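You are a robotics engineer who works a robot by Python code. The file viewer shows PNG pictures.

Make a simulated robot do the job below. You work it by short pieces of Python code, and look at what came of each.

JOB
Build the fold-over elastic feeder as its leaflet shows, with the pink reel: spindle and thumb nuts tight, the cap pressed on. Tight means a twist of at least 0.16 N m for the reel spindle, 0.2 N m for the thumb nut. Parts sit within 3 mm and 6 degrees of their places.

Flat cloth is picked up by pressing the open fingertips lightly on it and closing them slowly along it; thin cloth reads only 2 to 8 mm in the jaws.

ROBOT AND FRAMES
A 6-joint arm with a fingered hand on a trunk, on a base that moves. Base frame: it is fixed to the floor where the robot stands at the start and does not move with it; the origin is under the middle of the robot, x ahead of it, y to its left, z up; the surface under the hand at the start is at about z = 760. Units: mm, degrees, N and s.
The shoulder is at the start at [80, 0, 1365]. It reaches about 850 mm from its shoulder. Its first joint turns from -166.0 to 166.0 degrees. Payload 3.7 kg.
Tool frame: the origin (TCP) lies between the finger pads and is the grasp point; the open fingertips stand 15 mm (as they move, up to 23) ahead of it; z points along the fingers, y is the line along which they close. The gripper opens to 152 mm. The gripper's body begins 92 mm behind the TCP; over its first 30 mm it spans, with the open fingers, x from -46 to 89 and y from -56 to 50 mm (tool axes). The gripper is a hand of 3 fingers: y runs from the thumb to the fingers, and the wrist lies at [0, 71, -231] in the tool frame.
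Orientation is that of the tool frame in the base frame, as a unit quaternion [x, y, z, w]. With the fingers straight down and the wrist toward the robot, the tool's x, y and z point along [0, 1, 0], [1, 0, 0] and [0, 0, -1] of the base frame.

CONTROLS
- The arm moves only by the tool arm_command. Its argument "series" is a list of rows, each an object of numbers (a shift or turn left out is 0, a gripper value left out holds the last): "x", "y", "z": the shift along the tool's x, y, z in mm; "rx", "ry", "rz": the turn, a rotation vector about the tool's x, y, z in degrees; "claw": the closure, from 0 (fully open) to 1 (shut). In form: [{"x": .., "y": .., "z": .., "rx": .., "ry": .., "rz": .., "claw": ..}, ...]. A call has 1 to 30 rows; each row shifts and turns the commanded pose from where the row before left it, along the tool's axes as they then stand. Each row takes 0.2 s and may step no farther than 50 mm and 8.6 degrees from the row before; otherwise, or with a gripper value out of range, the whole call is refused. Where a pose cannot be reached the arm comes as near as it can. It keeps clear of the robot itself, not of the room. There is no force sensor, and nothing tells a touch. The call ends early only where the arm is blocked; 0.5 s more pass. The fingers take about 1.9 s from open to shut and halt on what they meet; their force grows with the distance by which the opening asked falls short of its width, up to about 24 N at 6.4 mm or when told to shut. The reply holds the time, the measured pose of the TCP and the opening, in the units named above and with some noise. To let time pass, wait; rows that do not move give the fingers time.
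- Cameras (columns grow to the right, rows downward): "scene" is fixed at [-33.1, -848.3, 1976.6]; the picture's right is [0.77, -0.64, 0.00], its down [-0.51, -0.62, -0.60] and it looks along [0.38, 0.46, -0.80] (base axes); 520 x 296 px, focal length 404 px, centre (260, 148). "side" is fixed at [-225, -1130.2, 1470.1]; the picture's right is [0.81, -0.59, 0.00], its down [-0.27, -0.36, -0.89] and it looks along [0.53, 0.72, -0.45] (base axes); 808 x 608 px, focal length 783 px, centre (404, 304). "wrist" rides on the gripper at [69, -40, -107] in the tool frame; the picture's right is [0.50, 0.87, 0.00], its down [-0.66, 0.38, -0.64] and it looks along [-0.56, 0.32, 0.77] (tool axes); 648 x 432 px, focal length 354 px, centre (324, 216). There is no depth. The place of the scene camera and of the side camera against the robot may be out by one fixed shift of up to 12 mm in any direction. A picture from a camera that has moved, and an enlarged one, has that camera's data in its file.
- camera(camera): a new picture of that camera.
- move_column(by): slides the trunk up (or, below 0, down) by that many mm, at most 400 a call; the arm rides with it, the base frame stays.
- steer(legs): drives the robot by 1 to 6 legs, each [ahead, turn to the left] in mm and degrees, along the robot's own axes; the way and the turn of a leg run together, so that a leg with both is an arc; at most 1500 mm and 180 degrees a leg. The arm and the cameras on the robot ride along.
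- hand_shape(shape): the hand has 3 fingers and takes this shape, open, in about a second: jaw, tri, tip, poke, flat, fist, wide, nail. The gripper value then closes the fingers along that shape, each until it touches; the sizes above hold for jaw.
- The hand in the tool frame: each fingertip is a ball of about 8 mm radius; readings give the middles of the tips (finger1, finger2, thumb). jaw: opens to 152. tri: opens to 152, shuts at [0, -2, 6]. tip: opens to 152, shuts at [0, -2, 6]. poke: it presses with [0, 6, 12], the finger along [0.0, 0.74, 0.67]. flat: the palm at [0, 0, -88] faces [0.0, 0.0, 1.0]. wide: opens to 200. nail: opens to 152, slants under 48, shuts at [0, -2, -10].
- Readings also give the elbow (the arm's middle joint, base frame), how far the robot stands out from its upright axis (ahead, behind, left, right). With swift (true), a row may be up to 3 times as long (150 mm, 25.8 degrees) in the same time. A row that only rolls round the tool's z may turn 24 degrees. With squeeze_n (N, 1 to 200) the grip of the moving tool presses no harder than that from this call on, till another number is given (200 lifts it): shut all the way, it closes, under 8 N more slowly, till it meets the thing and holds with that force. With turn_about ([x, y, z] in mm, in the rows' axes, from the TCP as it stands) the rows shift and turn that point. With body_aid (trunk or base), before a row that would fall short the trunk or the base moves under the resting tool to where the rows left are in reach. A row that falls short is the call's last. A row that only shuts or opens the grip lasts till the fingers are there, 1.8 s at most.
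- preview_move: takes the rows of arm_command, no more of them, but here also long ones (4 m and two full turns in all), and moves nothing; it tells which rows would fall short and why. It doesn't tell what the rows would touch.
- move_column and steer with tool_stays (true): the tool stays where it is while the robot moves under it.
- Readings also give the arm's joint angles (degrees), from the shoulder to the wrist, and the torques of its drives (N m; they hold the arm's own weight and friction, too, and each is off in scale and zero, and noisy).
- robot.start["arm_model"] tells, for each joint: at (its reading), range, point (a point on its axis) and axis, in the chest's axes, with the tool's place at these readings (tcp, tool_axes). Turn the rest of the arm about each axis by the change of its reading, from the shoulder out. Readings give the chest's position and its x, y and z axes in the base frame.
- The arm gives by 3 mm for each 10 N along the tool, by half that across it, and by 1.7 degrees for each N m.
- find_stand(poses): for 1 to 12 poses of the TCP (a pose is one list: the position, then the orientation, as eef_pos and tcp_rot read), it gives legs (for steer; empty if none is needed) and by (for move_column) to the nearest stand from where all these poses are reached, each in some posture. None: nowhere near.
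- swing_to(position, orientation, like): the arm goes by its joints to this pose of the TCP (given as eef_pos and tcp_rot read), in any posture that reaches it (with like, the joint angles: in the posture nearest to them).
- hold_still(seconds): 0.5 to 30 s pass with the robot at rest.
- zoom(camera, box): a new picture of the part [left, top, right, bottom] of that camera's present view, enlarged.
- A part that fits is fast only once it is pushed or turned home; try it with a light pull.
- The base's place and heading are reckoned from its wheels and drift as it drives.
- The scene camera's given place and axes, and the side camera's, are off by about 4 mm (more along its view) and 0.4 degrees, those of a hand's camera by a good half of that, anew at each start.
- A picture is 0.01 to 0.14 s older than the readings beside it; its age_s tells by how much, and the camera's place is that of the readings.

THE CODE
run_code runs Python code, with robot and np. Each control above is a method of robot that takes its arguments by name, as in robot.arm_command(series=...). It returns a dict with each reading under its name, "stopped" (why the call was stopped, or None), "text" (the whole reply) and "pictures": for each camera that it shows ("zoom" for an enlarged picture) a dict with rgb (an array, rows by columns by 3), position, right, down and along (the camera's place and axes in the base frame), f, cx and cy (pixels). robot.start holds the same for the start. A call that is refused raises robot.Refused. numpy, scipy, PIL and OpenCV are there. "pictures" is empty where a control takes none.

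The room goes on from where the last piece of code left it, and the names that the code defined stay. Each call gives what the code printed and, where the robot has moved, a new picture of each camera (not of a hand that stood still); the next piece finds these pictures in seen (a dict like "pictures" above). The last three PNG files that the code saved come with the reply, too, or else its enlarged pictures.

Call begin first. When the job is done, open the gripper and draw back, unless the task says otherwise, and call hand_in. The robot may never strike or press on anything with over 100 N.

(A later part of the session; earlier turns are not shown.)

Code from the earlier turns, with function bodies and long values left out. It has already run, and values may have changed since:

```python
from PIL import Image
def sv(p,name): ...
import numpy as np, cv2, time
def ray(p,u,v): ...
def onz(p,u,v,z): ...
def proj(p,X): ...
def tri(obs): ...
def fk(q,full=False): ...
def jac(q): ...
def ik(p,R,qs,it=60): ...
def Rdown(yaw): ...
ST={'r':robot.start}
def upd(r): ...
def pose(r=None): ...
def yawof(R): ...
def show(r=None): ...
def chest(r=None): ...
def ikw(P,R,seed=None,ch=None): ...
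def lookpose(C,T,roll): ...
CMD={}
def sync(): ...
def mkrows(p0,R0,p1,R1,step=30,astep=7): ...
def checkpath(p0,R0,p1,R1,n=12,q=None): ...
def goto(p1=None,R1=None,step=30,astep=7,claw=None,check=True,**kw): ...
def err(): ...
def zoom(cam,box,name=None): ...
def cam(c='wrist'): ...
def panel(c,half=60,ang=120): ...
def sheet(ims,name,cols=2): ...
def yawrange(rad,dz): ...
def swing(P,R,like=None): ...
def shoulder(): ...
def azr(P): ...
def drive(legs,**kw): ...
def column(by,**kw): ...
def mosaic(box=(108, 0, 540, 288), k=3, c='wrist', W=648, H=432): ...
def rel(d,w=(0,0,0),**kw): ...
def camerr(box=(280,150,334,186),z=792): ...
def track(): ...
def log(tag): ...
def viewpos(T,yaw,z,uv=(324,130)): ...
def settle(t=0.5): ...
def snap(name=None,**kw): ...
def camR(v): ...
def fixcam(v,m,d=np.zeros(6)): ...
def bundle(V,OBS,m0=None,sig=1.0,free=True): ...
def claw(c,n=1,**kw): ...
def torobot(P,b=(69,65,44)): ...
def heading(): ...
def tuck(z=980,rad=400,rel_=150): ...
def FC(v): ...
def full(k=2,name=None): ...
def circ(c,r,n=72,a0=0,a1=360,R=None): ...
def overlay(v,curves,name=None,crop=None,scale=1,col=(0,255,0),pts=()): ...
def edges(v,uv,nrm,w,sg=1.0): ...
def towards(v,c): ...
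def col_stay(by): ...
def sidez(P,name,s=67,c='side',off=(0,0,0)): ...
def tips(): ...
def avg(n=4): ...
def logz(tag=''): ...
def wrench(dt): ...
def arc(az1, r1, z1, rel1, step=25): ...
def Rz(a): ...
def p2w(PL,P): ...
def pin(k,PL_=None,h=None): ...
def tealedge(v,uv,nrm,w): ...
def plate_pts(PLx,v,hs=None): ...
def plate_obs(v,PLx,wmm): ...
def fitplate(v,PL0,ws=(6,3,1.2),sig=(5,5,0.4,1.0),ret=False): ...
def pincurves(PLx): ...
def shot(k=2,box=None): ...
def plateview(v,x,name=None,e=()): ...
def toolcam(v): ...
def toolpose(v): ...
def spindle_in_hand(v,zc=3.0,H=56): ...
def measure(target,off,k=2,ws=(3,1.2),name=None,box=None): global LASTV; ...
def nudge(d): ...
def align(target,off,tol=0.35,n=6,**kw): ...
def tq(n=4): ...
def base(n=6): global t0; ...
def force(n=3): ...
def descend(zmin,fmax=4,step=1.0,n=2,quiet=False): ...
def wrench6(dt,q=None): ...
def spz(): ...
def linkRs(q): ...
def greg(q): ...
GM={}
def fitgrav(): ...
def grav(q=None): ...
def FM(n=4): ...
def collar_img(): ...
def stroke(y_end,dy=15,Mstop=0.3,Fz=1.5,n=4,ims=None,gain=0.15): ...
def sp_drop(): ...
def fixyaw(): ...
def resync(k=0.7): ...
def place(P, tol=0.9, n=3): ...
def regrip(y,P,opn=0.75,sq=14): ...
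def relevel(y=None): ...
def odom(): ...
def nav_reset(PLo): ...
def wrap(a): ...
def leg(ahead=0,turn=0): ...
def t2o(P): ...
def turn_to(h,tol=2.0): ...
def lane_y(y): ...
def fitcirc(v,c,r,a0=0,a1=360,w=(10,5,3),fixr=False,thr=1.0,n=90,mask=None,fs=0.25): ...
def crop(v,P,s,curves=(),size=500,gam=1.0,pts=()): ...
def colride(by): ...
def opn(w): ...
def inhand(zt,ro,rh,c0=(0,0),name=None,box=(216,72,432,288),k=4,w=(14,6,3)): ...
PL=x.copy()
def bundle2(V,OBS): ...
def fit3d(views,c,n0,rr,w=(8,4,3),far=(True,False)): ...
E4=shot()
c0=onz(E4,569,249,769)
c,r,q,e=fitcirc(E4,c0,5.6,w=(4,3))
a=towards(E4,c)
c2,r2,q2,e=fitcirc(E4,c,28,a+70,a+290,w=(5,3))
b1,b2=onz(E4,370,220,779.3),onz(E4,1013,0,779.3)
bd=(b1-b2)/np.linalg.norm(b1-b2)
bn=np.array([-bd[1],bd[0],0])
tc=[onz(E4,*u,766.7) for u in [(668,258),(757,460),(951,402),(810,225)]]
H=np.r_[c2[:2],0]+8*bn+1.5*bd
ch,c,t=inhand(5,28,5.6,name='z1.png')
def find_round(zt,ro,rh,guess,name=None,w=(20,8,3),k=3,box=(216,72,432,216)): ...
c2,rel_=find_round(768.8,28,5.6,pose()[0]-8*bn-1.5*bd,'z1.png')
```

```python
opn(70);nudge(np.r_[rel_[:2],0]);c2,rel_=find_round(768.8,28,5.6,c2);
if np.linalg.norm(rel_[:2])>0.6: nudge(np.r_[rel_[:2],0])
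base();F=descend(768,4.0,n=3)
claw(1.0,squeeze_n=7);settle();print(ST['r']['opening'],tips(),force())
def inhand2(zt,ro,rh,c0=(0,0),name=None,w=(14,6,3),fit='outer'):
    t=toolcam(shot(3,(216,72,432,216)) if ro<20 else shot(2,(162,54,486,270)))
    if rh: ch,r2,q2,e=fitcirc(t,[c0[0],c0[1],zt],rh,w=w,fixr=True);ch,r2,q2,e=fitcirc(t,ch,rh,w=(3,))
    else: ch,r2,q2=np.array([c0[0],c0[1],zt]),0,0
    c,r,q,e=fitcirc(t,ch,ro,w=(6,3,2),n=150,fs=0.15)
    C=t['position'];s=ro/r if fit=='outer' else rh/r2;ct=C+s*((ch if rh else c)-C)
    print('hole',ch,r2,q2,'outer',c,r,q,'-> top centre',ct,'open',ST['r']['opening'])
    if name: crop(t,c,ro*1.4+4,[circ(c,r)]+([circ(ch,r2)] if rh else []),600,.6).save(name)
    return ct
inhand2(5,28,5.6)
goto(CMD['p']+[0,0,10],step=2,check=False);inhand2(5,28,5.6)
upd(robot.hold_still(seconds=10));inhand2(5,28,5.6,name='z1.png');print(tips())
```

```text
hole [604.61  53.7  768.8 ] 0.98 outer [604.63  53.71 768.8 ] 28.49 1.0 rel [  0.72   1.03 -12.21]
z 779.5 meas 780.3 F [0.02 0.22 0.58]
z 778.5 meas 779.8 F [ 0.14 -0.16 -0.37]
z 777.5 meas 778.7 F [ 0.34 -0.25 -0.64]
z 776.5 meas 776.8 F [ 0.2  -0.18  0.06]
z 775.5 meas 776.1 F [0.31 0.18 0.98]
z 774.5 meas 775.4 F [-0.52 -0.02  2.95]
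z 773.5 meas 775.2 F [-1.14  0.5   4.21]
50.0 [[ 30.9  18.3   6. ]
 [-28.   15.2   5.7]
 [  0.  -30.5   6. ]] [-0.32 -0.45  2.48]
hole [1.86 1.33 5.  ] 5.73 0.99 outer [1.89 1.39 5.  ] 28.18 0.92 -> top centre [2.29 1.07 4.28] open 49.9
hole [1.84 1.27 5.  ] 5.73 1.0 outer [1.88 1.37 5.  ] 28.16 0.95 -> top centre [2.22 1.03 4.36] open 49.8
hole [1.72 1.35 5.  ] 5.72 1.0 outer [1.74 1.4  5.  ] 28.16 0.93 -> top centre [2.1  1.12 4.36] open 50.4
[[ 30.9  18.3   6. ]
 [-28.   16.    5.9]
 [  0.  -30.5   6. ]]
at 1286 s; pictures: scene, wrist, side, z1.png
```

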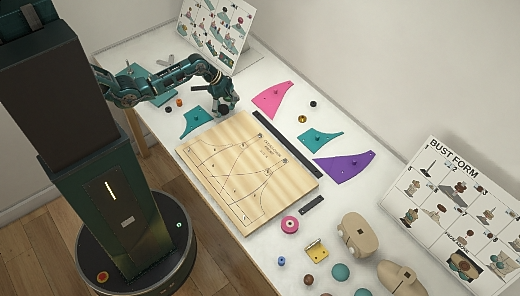

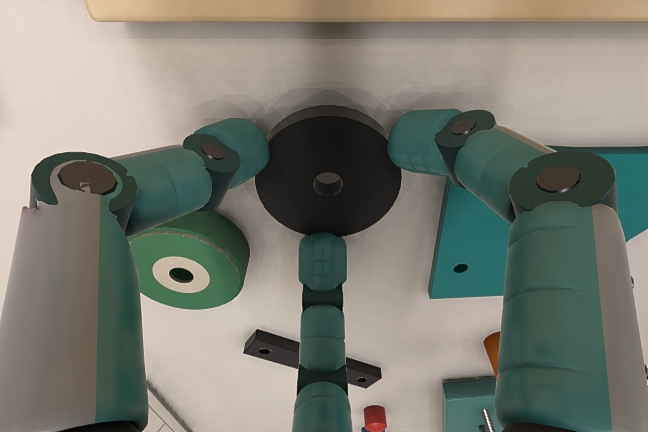

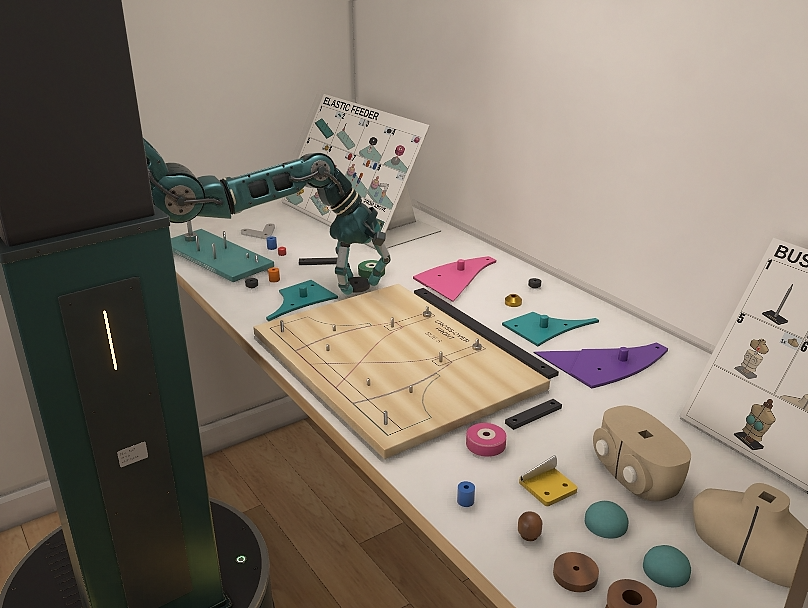

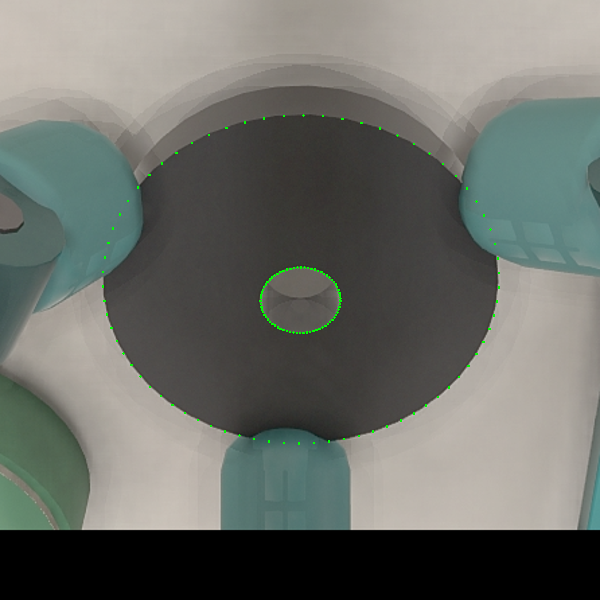

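```python
def held(wmin):
    if ST['r']['opening']<wmin: raise RuntimeError('part lost, opening %.1f'%ST['r']['opening'])
goto([605,60,812],143,step=4);held(45)
goto([590,240,812],155,step=7,astep=2);held(45);inhand2(4.4,28,5.6,(2,1))
goto([560,400,818],170,step=7,astep=2);held(45);inhand2(4.4,28,5.6,(2,1))
Sx=pin('S',h=70);print(Sx,azr(Sx))
goto([545,430,875],178,step=6,astep=2);held(45)
goto(Sx+[15,-25,28],185,step=6,astep=2);held(45);ct=inhand2(4.4,28,5.6,(2,1))
v=shot();x,cnt,e=fitplate(v,PL,ret=True);print(x,cnt);overlay(v,pincurves(x)+[circ(pin('S',x,70),4)],'z1.png',pts=e)
```

```text
hole [2.22 1.03 4.4 ] 5.69 0.97 outer [2.26 1.11 4.4 ] 27.95 0.92 -> top centre [2.1 1.1 4.6] open 49.5
hole [2.28 1.01 4.4 ] 5.66 0.91 outer [2.29 1.07 4.4 ] 27.94 0.9 -> top centre [2.13 1.1  4.64] open 49.9
[462.42 487.98 848.  ] (np.float64(36.1456894582054), np.float64(461.43277492714464))
hole [2.29 0.73 4.4 ] 5.63 0.9 outer [2.34 0.84 4.4 ] 27.94 0.91 -> top centre [2.15 0.81 4.64] open 49.2
[471.42 391.13 778.   -84.53] {(0, -1): 31, (-1, 0): 1}
at 1307 s; pictures: scene, wrist, side, z1.png
```

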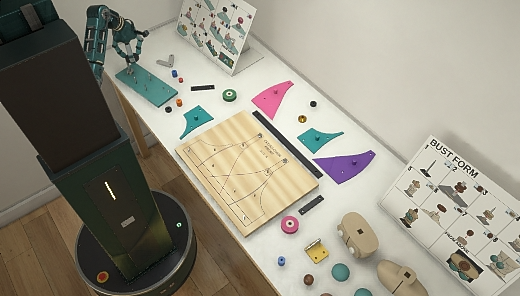

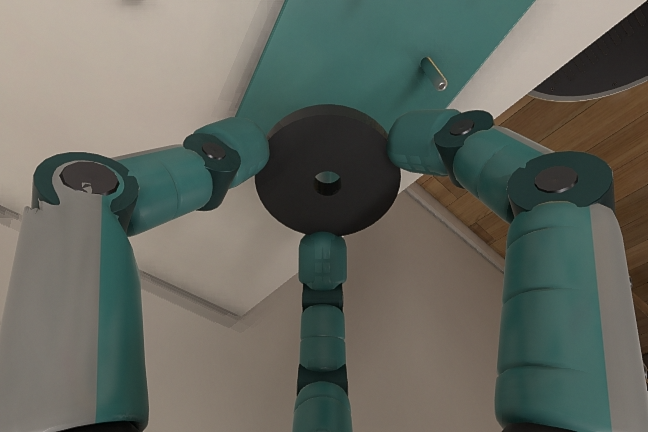

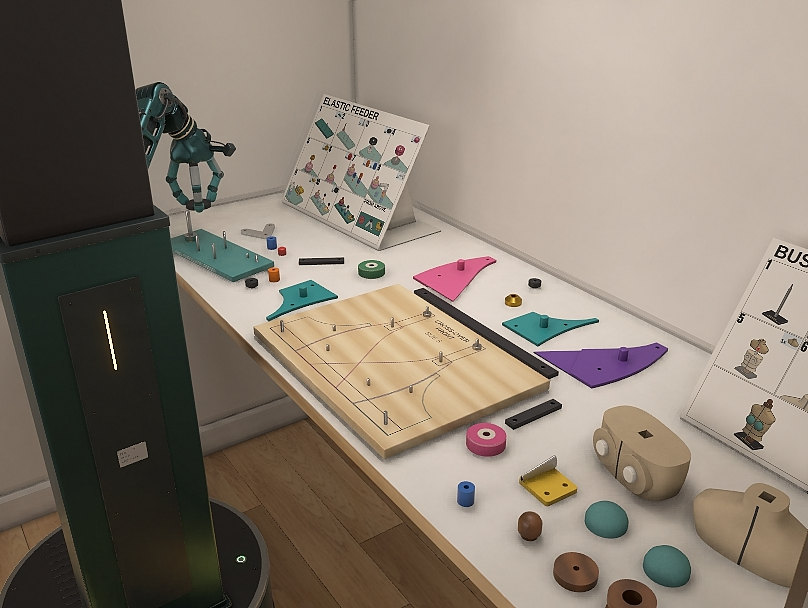

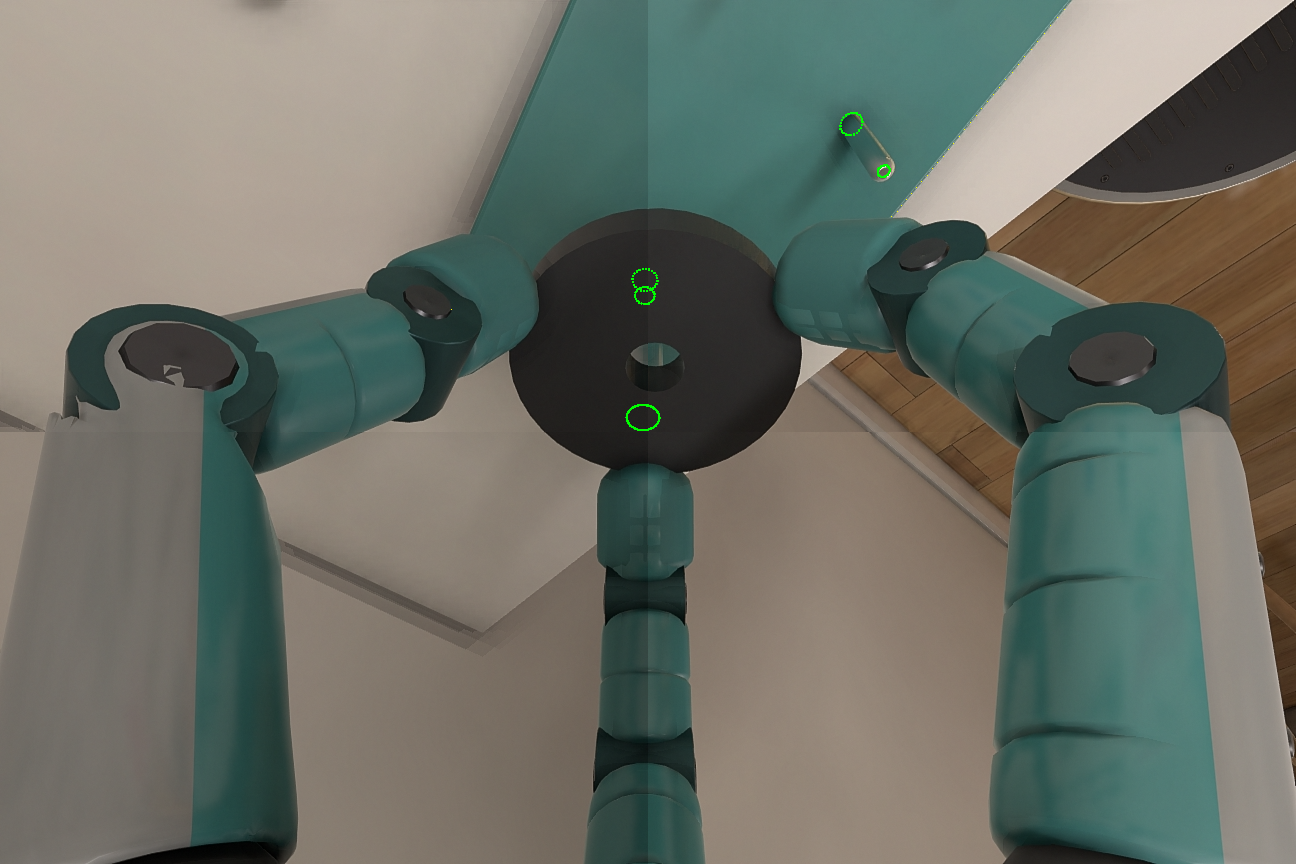

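```python
def locate(views,name=None,**kw):
    global PL
    res=[];ims=[]
    for P,yw in views:
        goto(P,yw,**kw);v=shot();x,cnt,e=fitplate(v,PL,ret=True);print(x,cnt);res.append(x)
        ims.append(overlay(v,pincurves(x)+[circ(pin('S',x,70),4)],pts=e).crop((0,0,1296,500)))
    PL=np.mean(res,0);PL[2]=778;print('PL',PL)
    if name: sheet(ims,name,1)
def lookdir(yw): return np.array([np.cos(np.radians(yw-60)),np.sin(np.radians(yw-60)),0])
locate([(Sx+45*lookdir(180)+[0,0,35],180),(Sx+40*lookdir(150)+[0,0,40],150)],'z1.png',step=7,astep=2.5)
held(45);ct=inhand2(4.6,28,5.6,(2,1));OFF=ct+[0,0,8]
yw=165;goto(pin('S',h=70)-Rdown(yw)@OFF+[0,0,8],yw,step=6,astep=2.5);goto(CMD['p']-[0,0,5],step=2.5)
er,x,cnt=measure(lambda x:pin('S',x,70),OFF);print(er,x,cnt,err())
v=shot(6,(270,144,378,216));p,R=toolpose(v);overlay(v,[circ(pin('S',x,70),3.9),circ(p+R@OFF,5.6),circ(p+R@ct,5.6)],'z2.png',scale=1.5)
```

```text
[470.83 390.67 778.27 -84.62] {(0, 1): 3, (0, -1): 33, (-1, 0): 54}
[471.31 390.84 778.07 -84.58] {(0, 1): 23, (0, -1): 18, (-1, 0): 60}
PL [471.07 390.76 778.   -84.6 ]
hole [2.21 1.   4.6 ] 5.64 0.96 outer [2.18 0.99 4.6 ] 27.94 0.91 -> top centre [2.07 1.09 4.84] open 50.1
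[-1.31 -0.4  -1.56] [471.41 390.47 778.24 -84.52] {(0, 1): 26, (0, -1): 27, (-1, 0): 1} (array([ 1.57,  0.46, -1.54]), array([ 0.12, -0.34,  0.05]))
at 1319 s; pictures: scene, wrist, side, z1.png, z2.png
```

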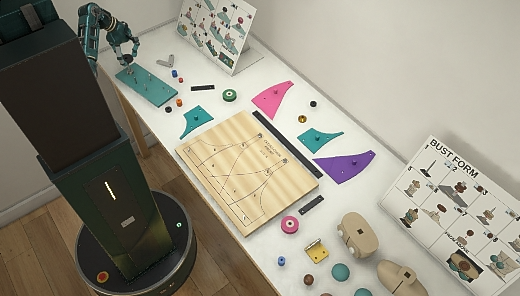

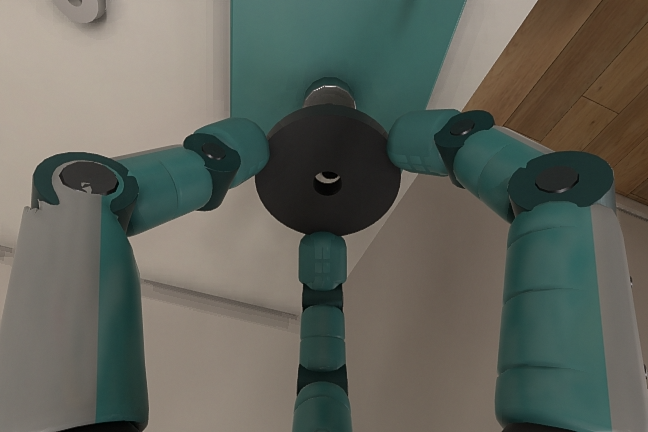

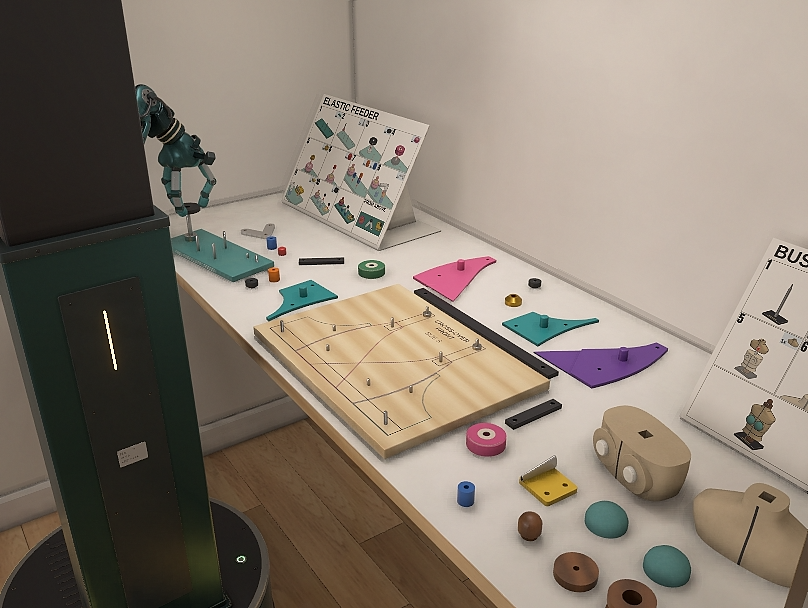

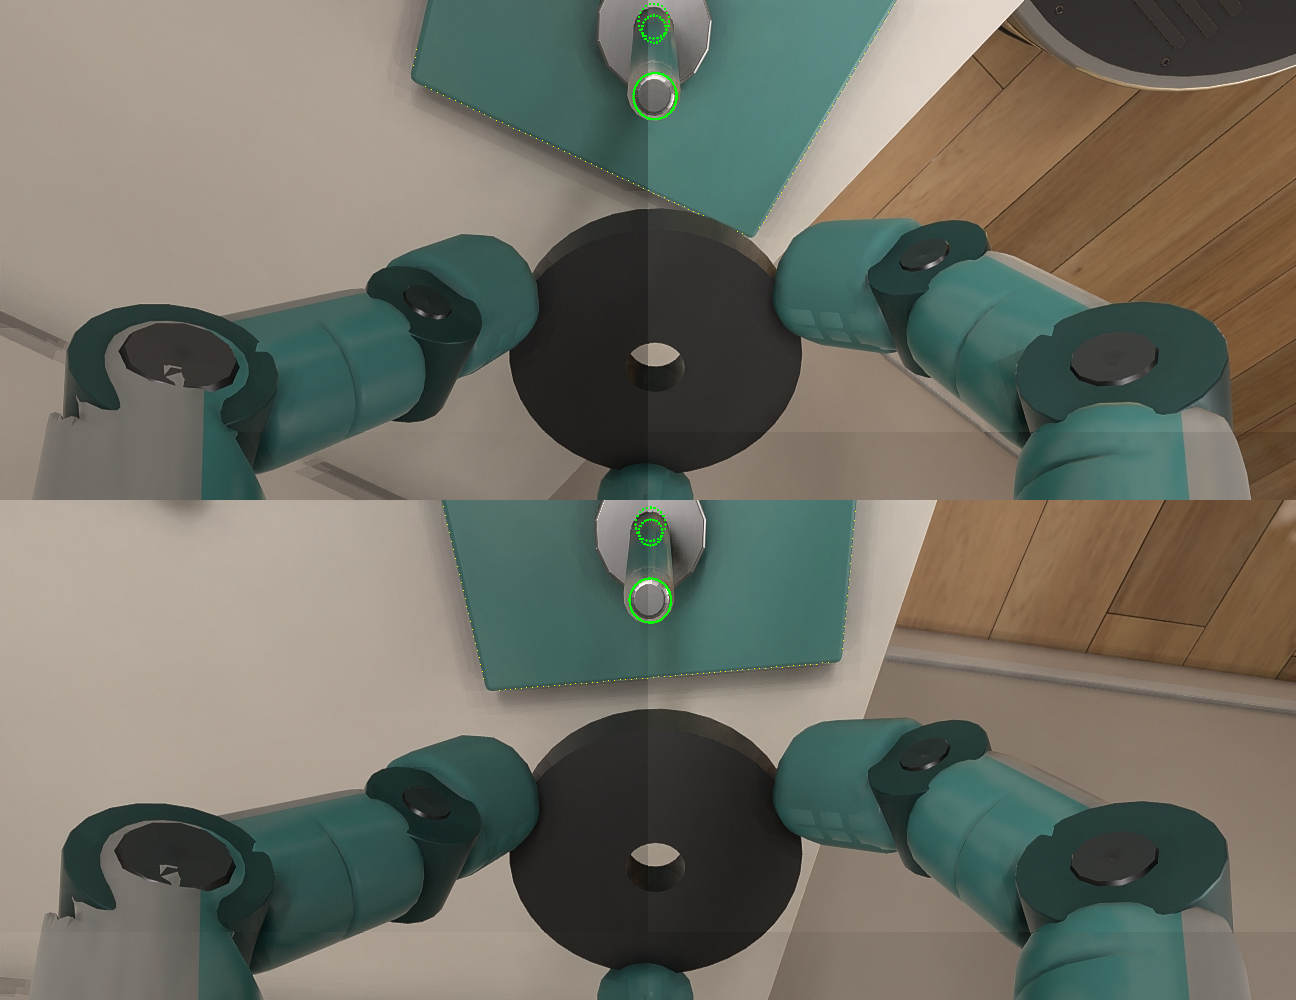

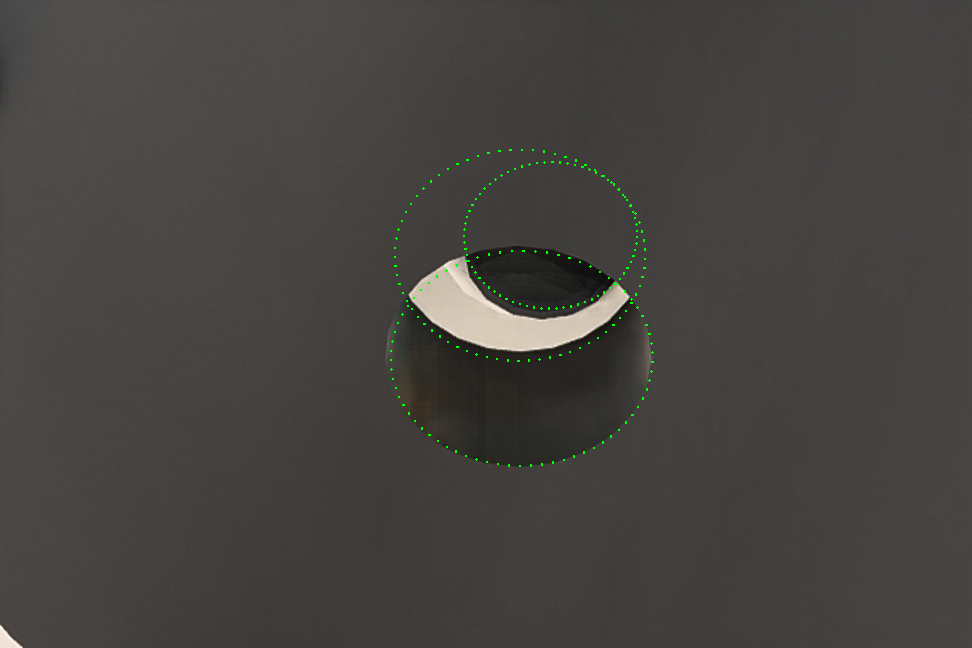

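```python
def lower(zmin,fmax=3,step=2.0,n=2,gain=0.2,dead=0.7,quiet=False):
    while CMD['p'][2]>zmin+1e-6:
        nudge([0,0,-min(step,CMD['p'][2]-zmin)]);F,M=FM(n);F=wrench(tq(1)*0+0) if False else F
        if not quiet: print('z %.1f'%CMD['p'][2],pose()[0],'F',F,ST['r']['opening'])
        if F[2]>fmax:
            F,M=FM(4)
            if F[2]>fmax*0.8: print('stop F',F);break
        if np.linalg.norm(F[:2])>dead: nudge(np.r_[np.clip(gain*F[:2],-.6,.6),0])
    return F
def rezero(n=6):
    t=base(n);fitgrav();GM['x'][22:]+=t-grav()
nudge(np.r_[er[:2],0]);er=align(lambda x:pin('S',x,70),OFF,tol=0.45,n=3);rezero()
z0=CMD['p'][2];F=lower(z0-10,2.5,step=1.5)
zoom('wrist',[216,90,432,234],'z1.png')
```

```text
align [ 0.89 -0.67 -1.17] plate [471.29 390.15 777.67 -84.65] {(0, 1): 26, (0, -1): 26, (-1, 0): 1}
align [-0.54 -1.4  -0.75] plate [471.5  388.74 777.66 -84.42] {(0, 1): 28, (0, -1): 27, (-1, 0): 1}
align [ 0.15 -0.45 -1.59] plate [471.3  388.59 778.41 -84.55] {(0, 1): 28, (0, -1): 26, (-1, 0): 1}
z 862.3 [462.6 487.3 861.5] F [0.21 0.9  0.32] 49.6
z 860.8 [462.4 488.  860.9] F [1.38 1.04 0.44] 49.6
z 859.3 [462.9 488.7 858.5] F [ 2.04  1.57 -1.14] 49.4
z 857.8 [463.5 490.3 857.6] F [-0.26  1.34  0.57] 49.1
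z 856.3 [463.9 489.9 855.1] F [0.13 0.5  0.06] 49.0
z 854.8 [463.4 490.1 854.5] F [0.07 0.51 0.01] 49.5
z 853.8 [464.8 489.7 853.5] F [-0.14  0.1  -0.1 ] 49.6
at 1341 s; pictures: scene, wrist, side, z1.png
```

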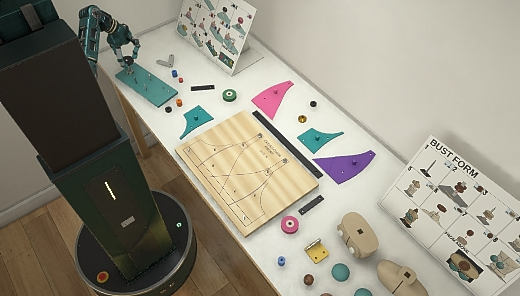

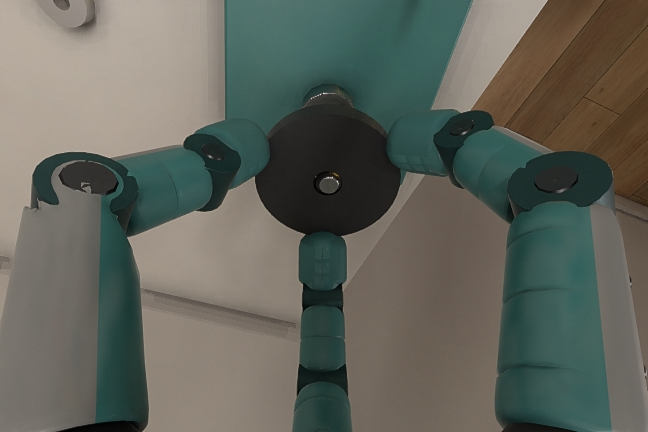

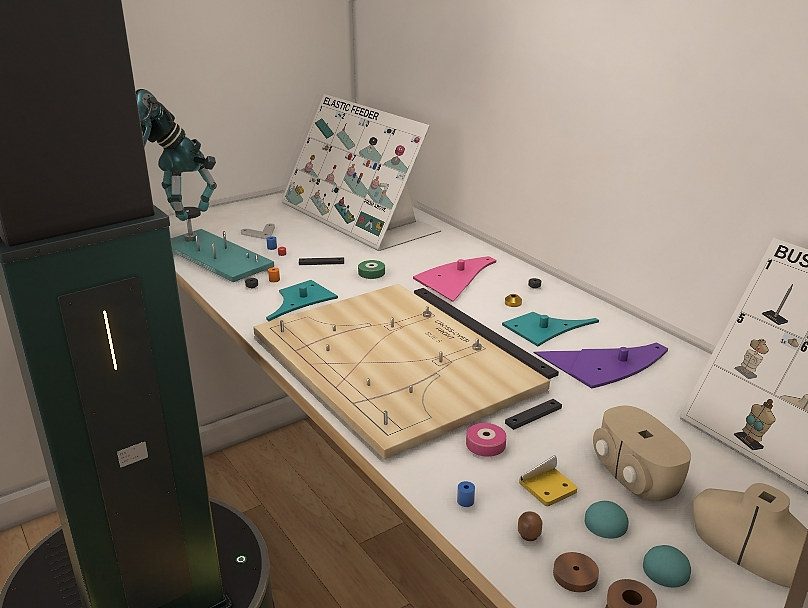

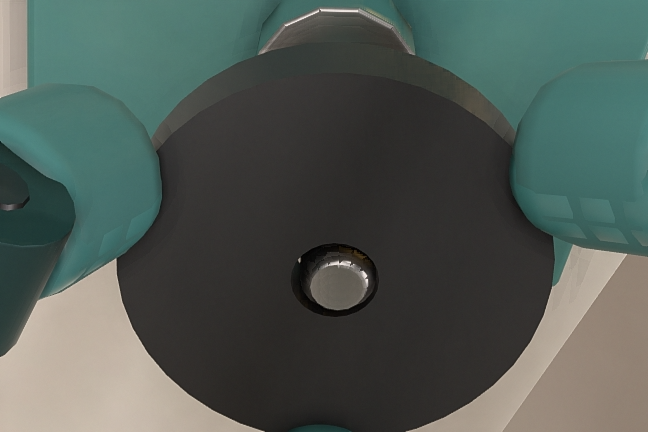

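```python
F=lower(809,3,step=5);F=lower(797,3,step=1.5);print(pose()[0])
sidez([365,505,805],'z1.png',s=50)
```

```text
z 848.8 [464.6 489.6 847.7] F [ 0.29  0.59 -0.76] 49.2
z 843.8 [463.3 489.2 842.6] F [ 0.15  1.17 -1.25] 49.2
z 838.8 [463.6 490.3 837.3] F [-0.31  0.3  -0.51] 49.0
z 833.8 [464.3 489.9 832.7] F [ 0.71  1.51 -0.11] 48.9
z 828.8 [462.7 489.3 828. ] F [-0.87  0.43  0.09] 49.6
z 823.8 [465.5 493.4 824.7] F [3.76 5.46 0.78] 38.1
z 818.8 [464.4 494.4 820.3] F [3.88 5.26 1.98] 38.1
z 813.8 [466.1 493.9 814.5] F [4.16 5.48 0.17] 37.5
z 809.0 [465.6 494.  811.4] F [4.37 5.37 0.42] 36.4
z 807.5 [467.3 493.5 810.3] F [2.32 3.05 1.13] 34.1
z 806.0 [467.4 493.9 810.2] F [-0.21  2.12  4.21] 34.2
stop F [0.13 2.21 4.07]
[467.4 493.9 810.2]
at 1366 s; pictures: scene, wrist, side, z1.png
```

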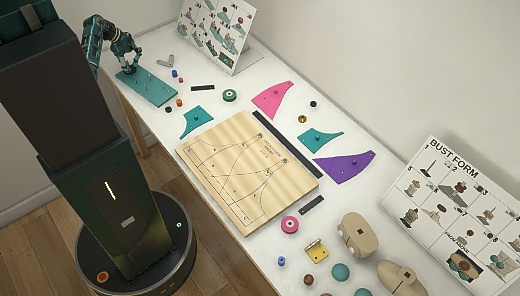

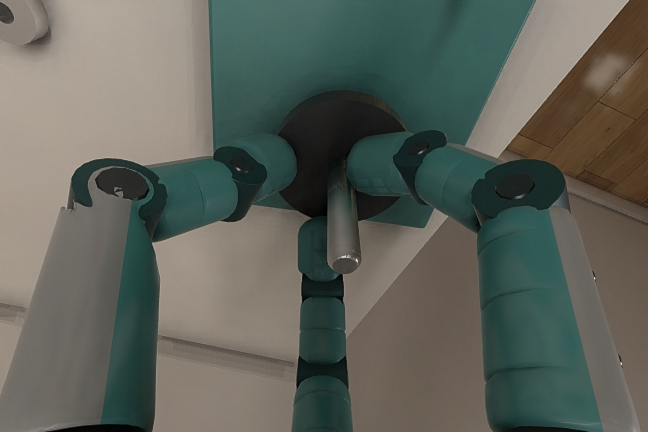

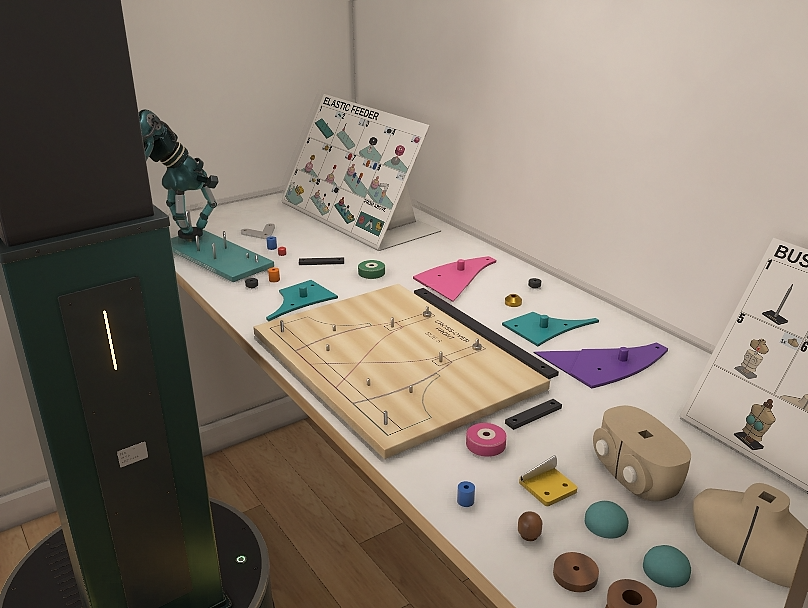

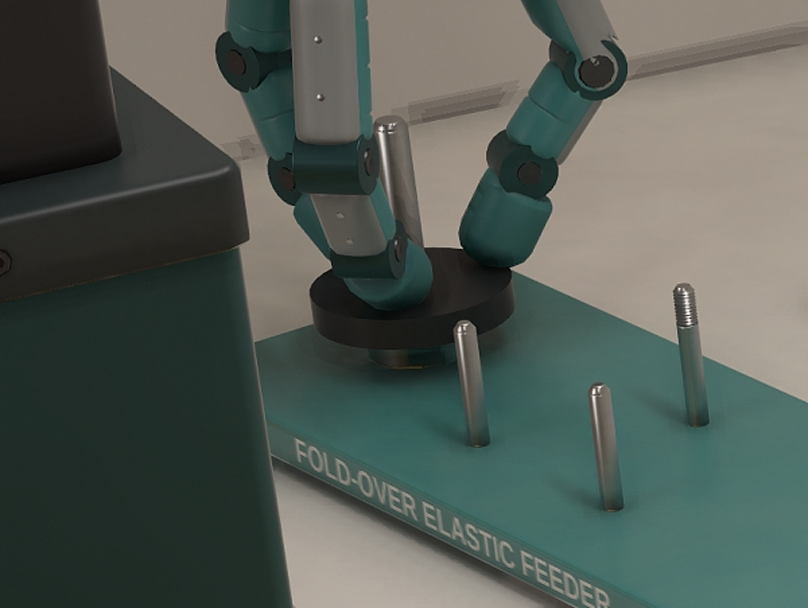

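```python
nudge([0,0,8]);opn(60);place(np.r_[pin('S')[:2],820]);goto(CMD['p']+[0,0,65],step=12)
goto(pin('S',h=0)+[15,-45,125],160);v=shot();x,cnt,e=fitplate(v,PL,ret=True);print(x,cnt)
sheet([crop(v,pin('S',x,30),60,[circ(pin('S',x,20),28),circ(pin('S',x,70),3.9)],608),Image.fromarray(sidez([365,505,805],None,s=40)['rgb']).crop((100,0,708,608))],'z1.png')
```

```text
[470.31 391.44 778.75 -84.53] {(0, 1): 49, (0, -1): 42, (-1, 0): 44}
at 1374 s; pictures: scene, wrist, side, z1.png
```

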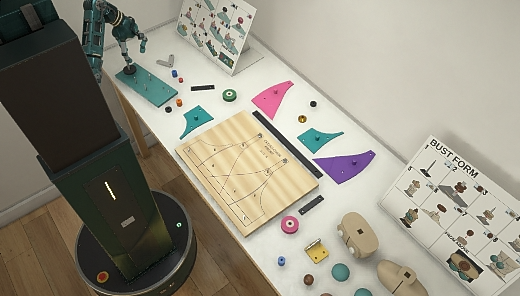

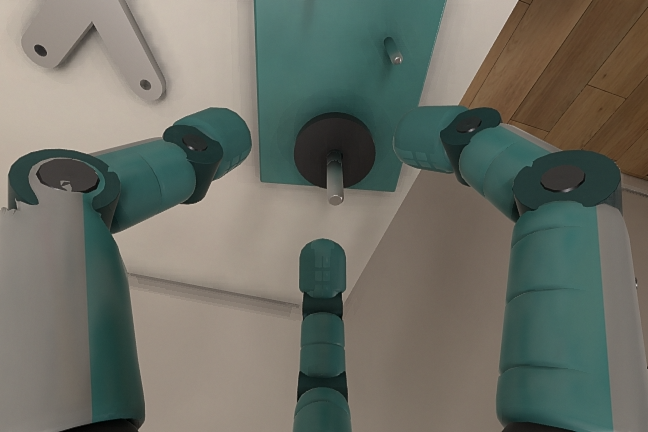

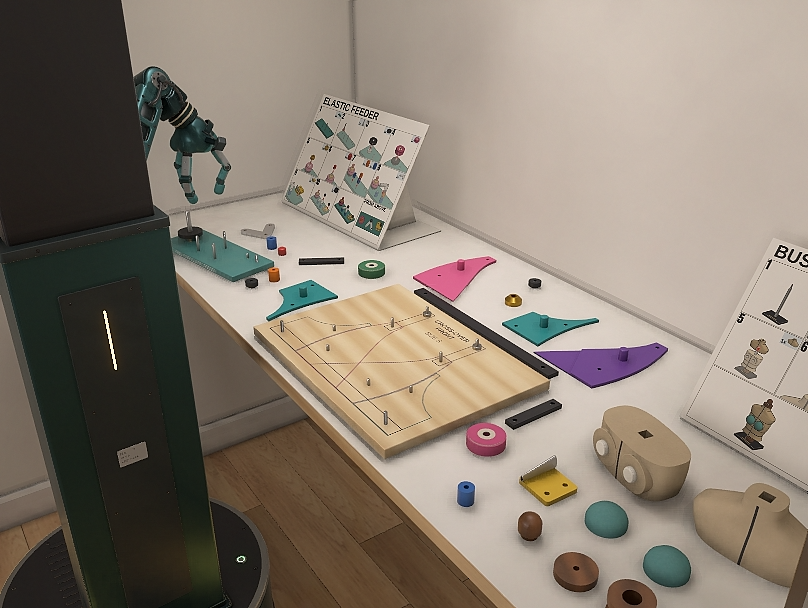

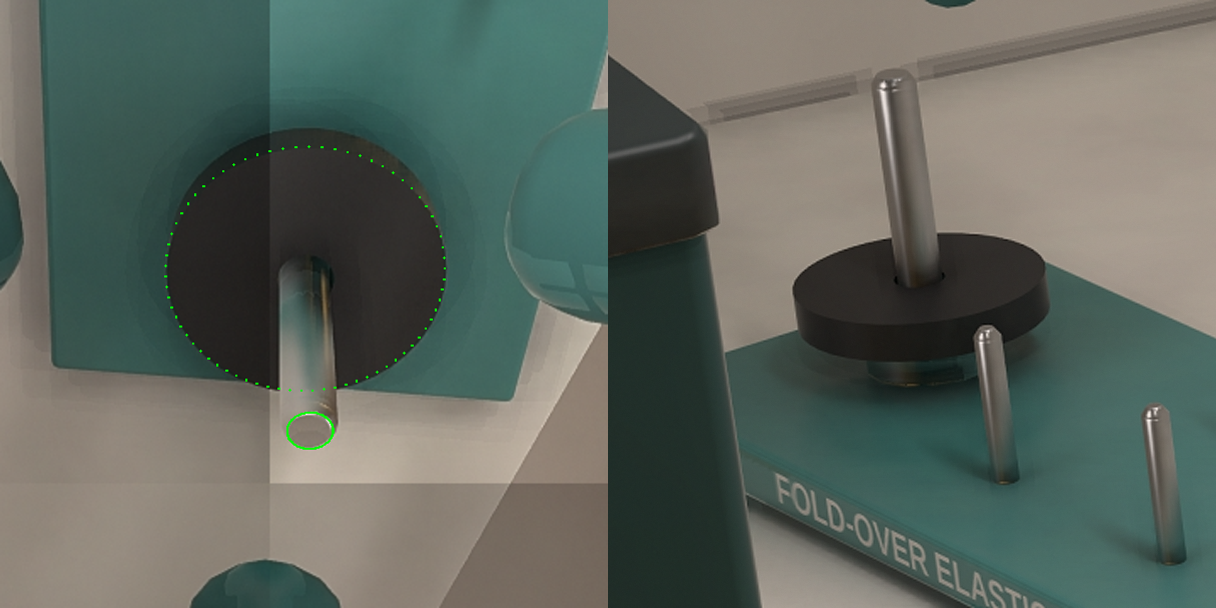

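```python
nav_reset(PL)
column(45);CMD['R']=Rdown(yawof(CMD['R']))
arc(0,420,940,135)
lane_y(-420)
opn(90)
Pk=t2o([420,-455,782]);az_,r_=azr(Pk);print(Pk,az_,r_)
goto(Pk-25*lookdir(az_+135)+[0,0,110],az_+135,step=25);K1=shot();sv(K1,'z1.png');show()
```

```text
true pose [ 24.51 122.26  89.7 ]
odom [  32.7 -414.    84.8] true [  20.4  -427.61   89.6 ]
[ 428.61 -474.7   782.  ] -20.525737732779707 410.911359785559
t 1385.1 p [ 415.2 -494.6  893.6] yaw 114.5 z [  0.2   0.3 -57.3] open 89.0 q [101.3, 14.5, 0.0, 109.7, -28.8, -94.6, -141.0] base [32.7, -414.0, 84.8] chest [36.6, -410.3, 1329.3]
at 1385 s; pictures: scene, wrist, side, z1.png
```

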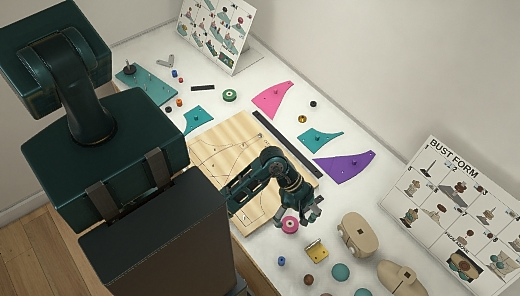

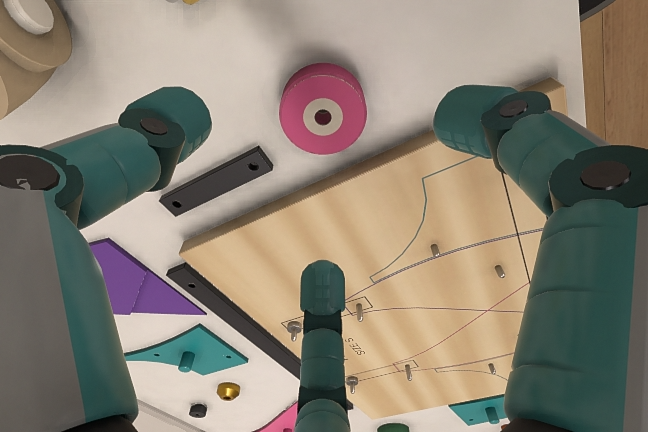

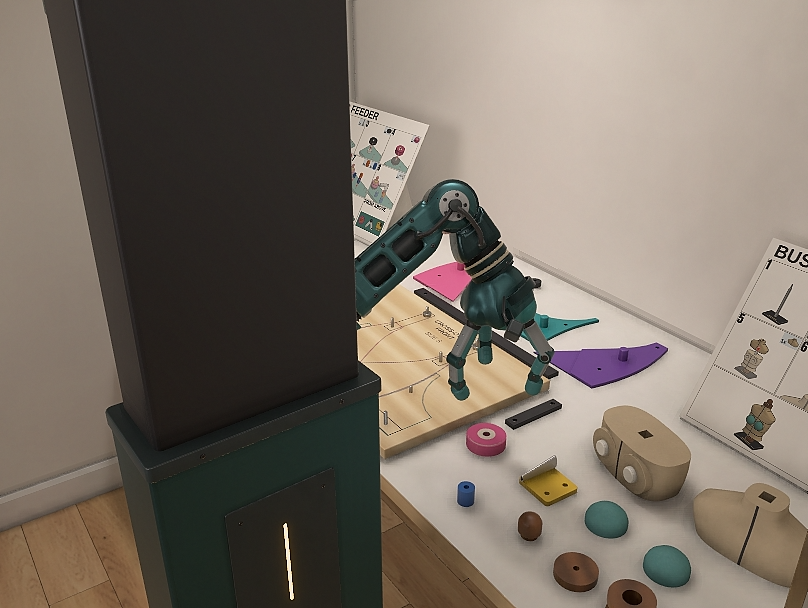

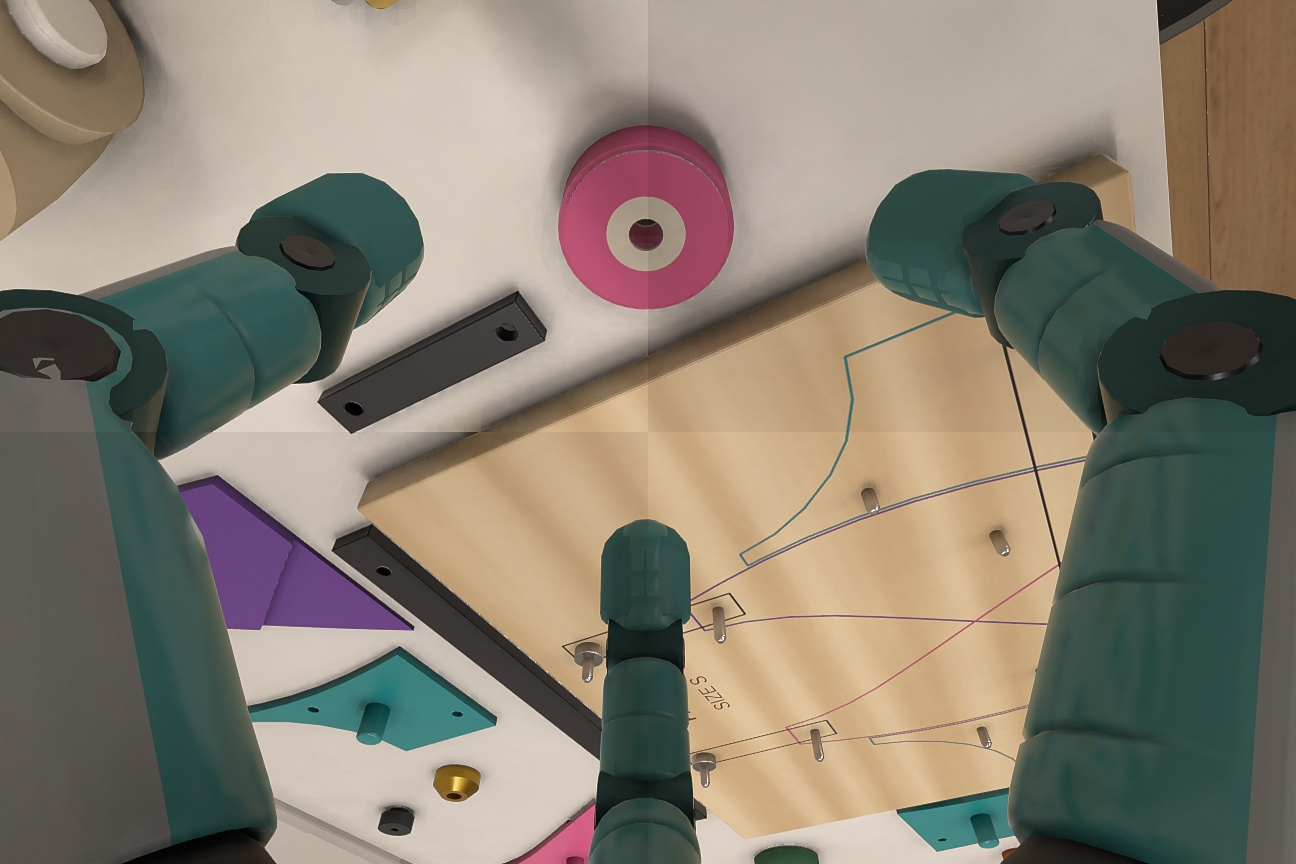

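```python
resync(1.0);relevel()
Fo=t2o([420,-583,775]);azf,rf=azr(Fo)
goto(Fo-15*lookdir(azf+165)+[0,0,120],azf+165,step=25);K3=shot();sv(K3,'z2.png')
goto(Fo-15*lookdir(azf+105)+[0,0,120],azf+105,step=25);K4=shot();sv(K4,'z3.png')
goto(Pk+15*lookdir(az_+160)+[0,0,85],az_+160,step=25);K2=shot();sv(K2,'z1.png')
```

```text
at 1393 s; pictures: scene, wrist, side, z2.png, z3.png, z1.png
```

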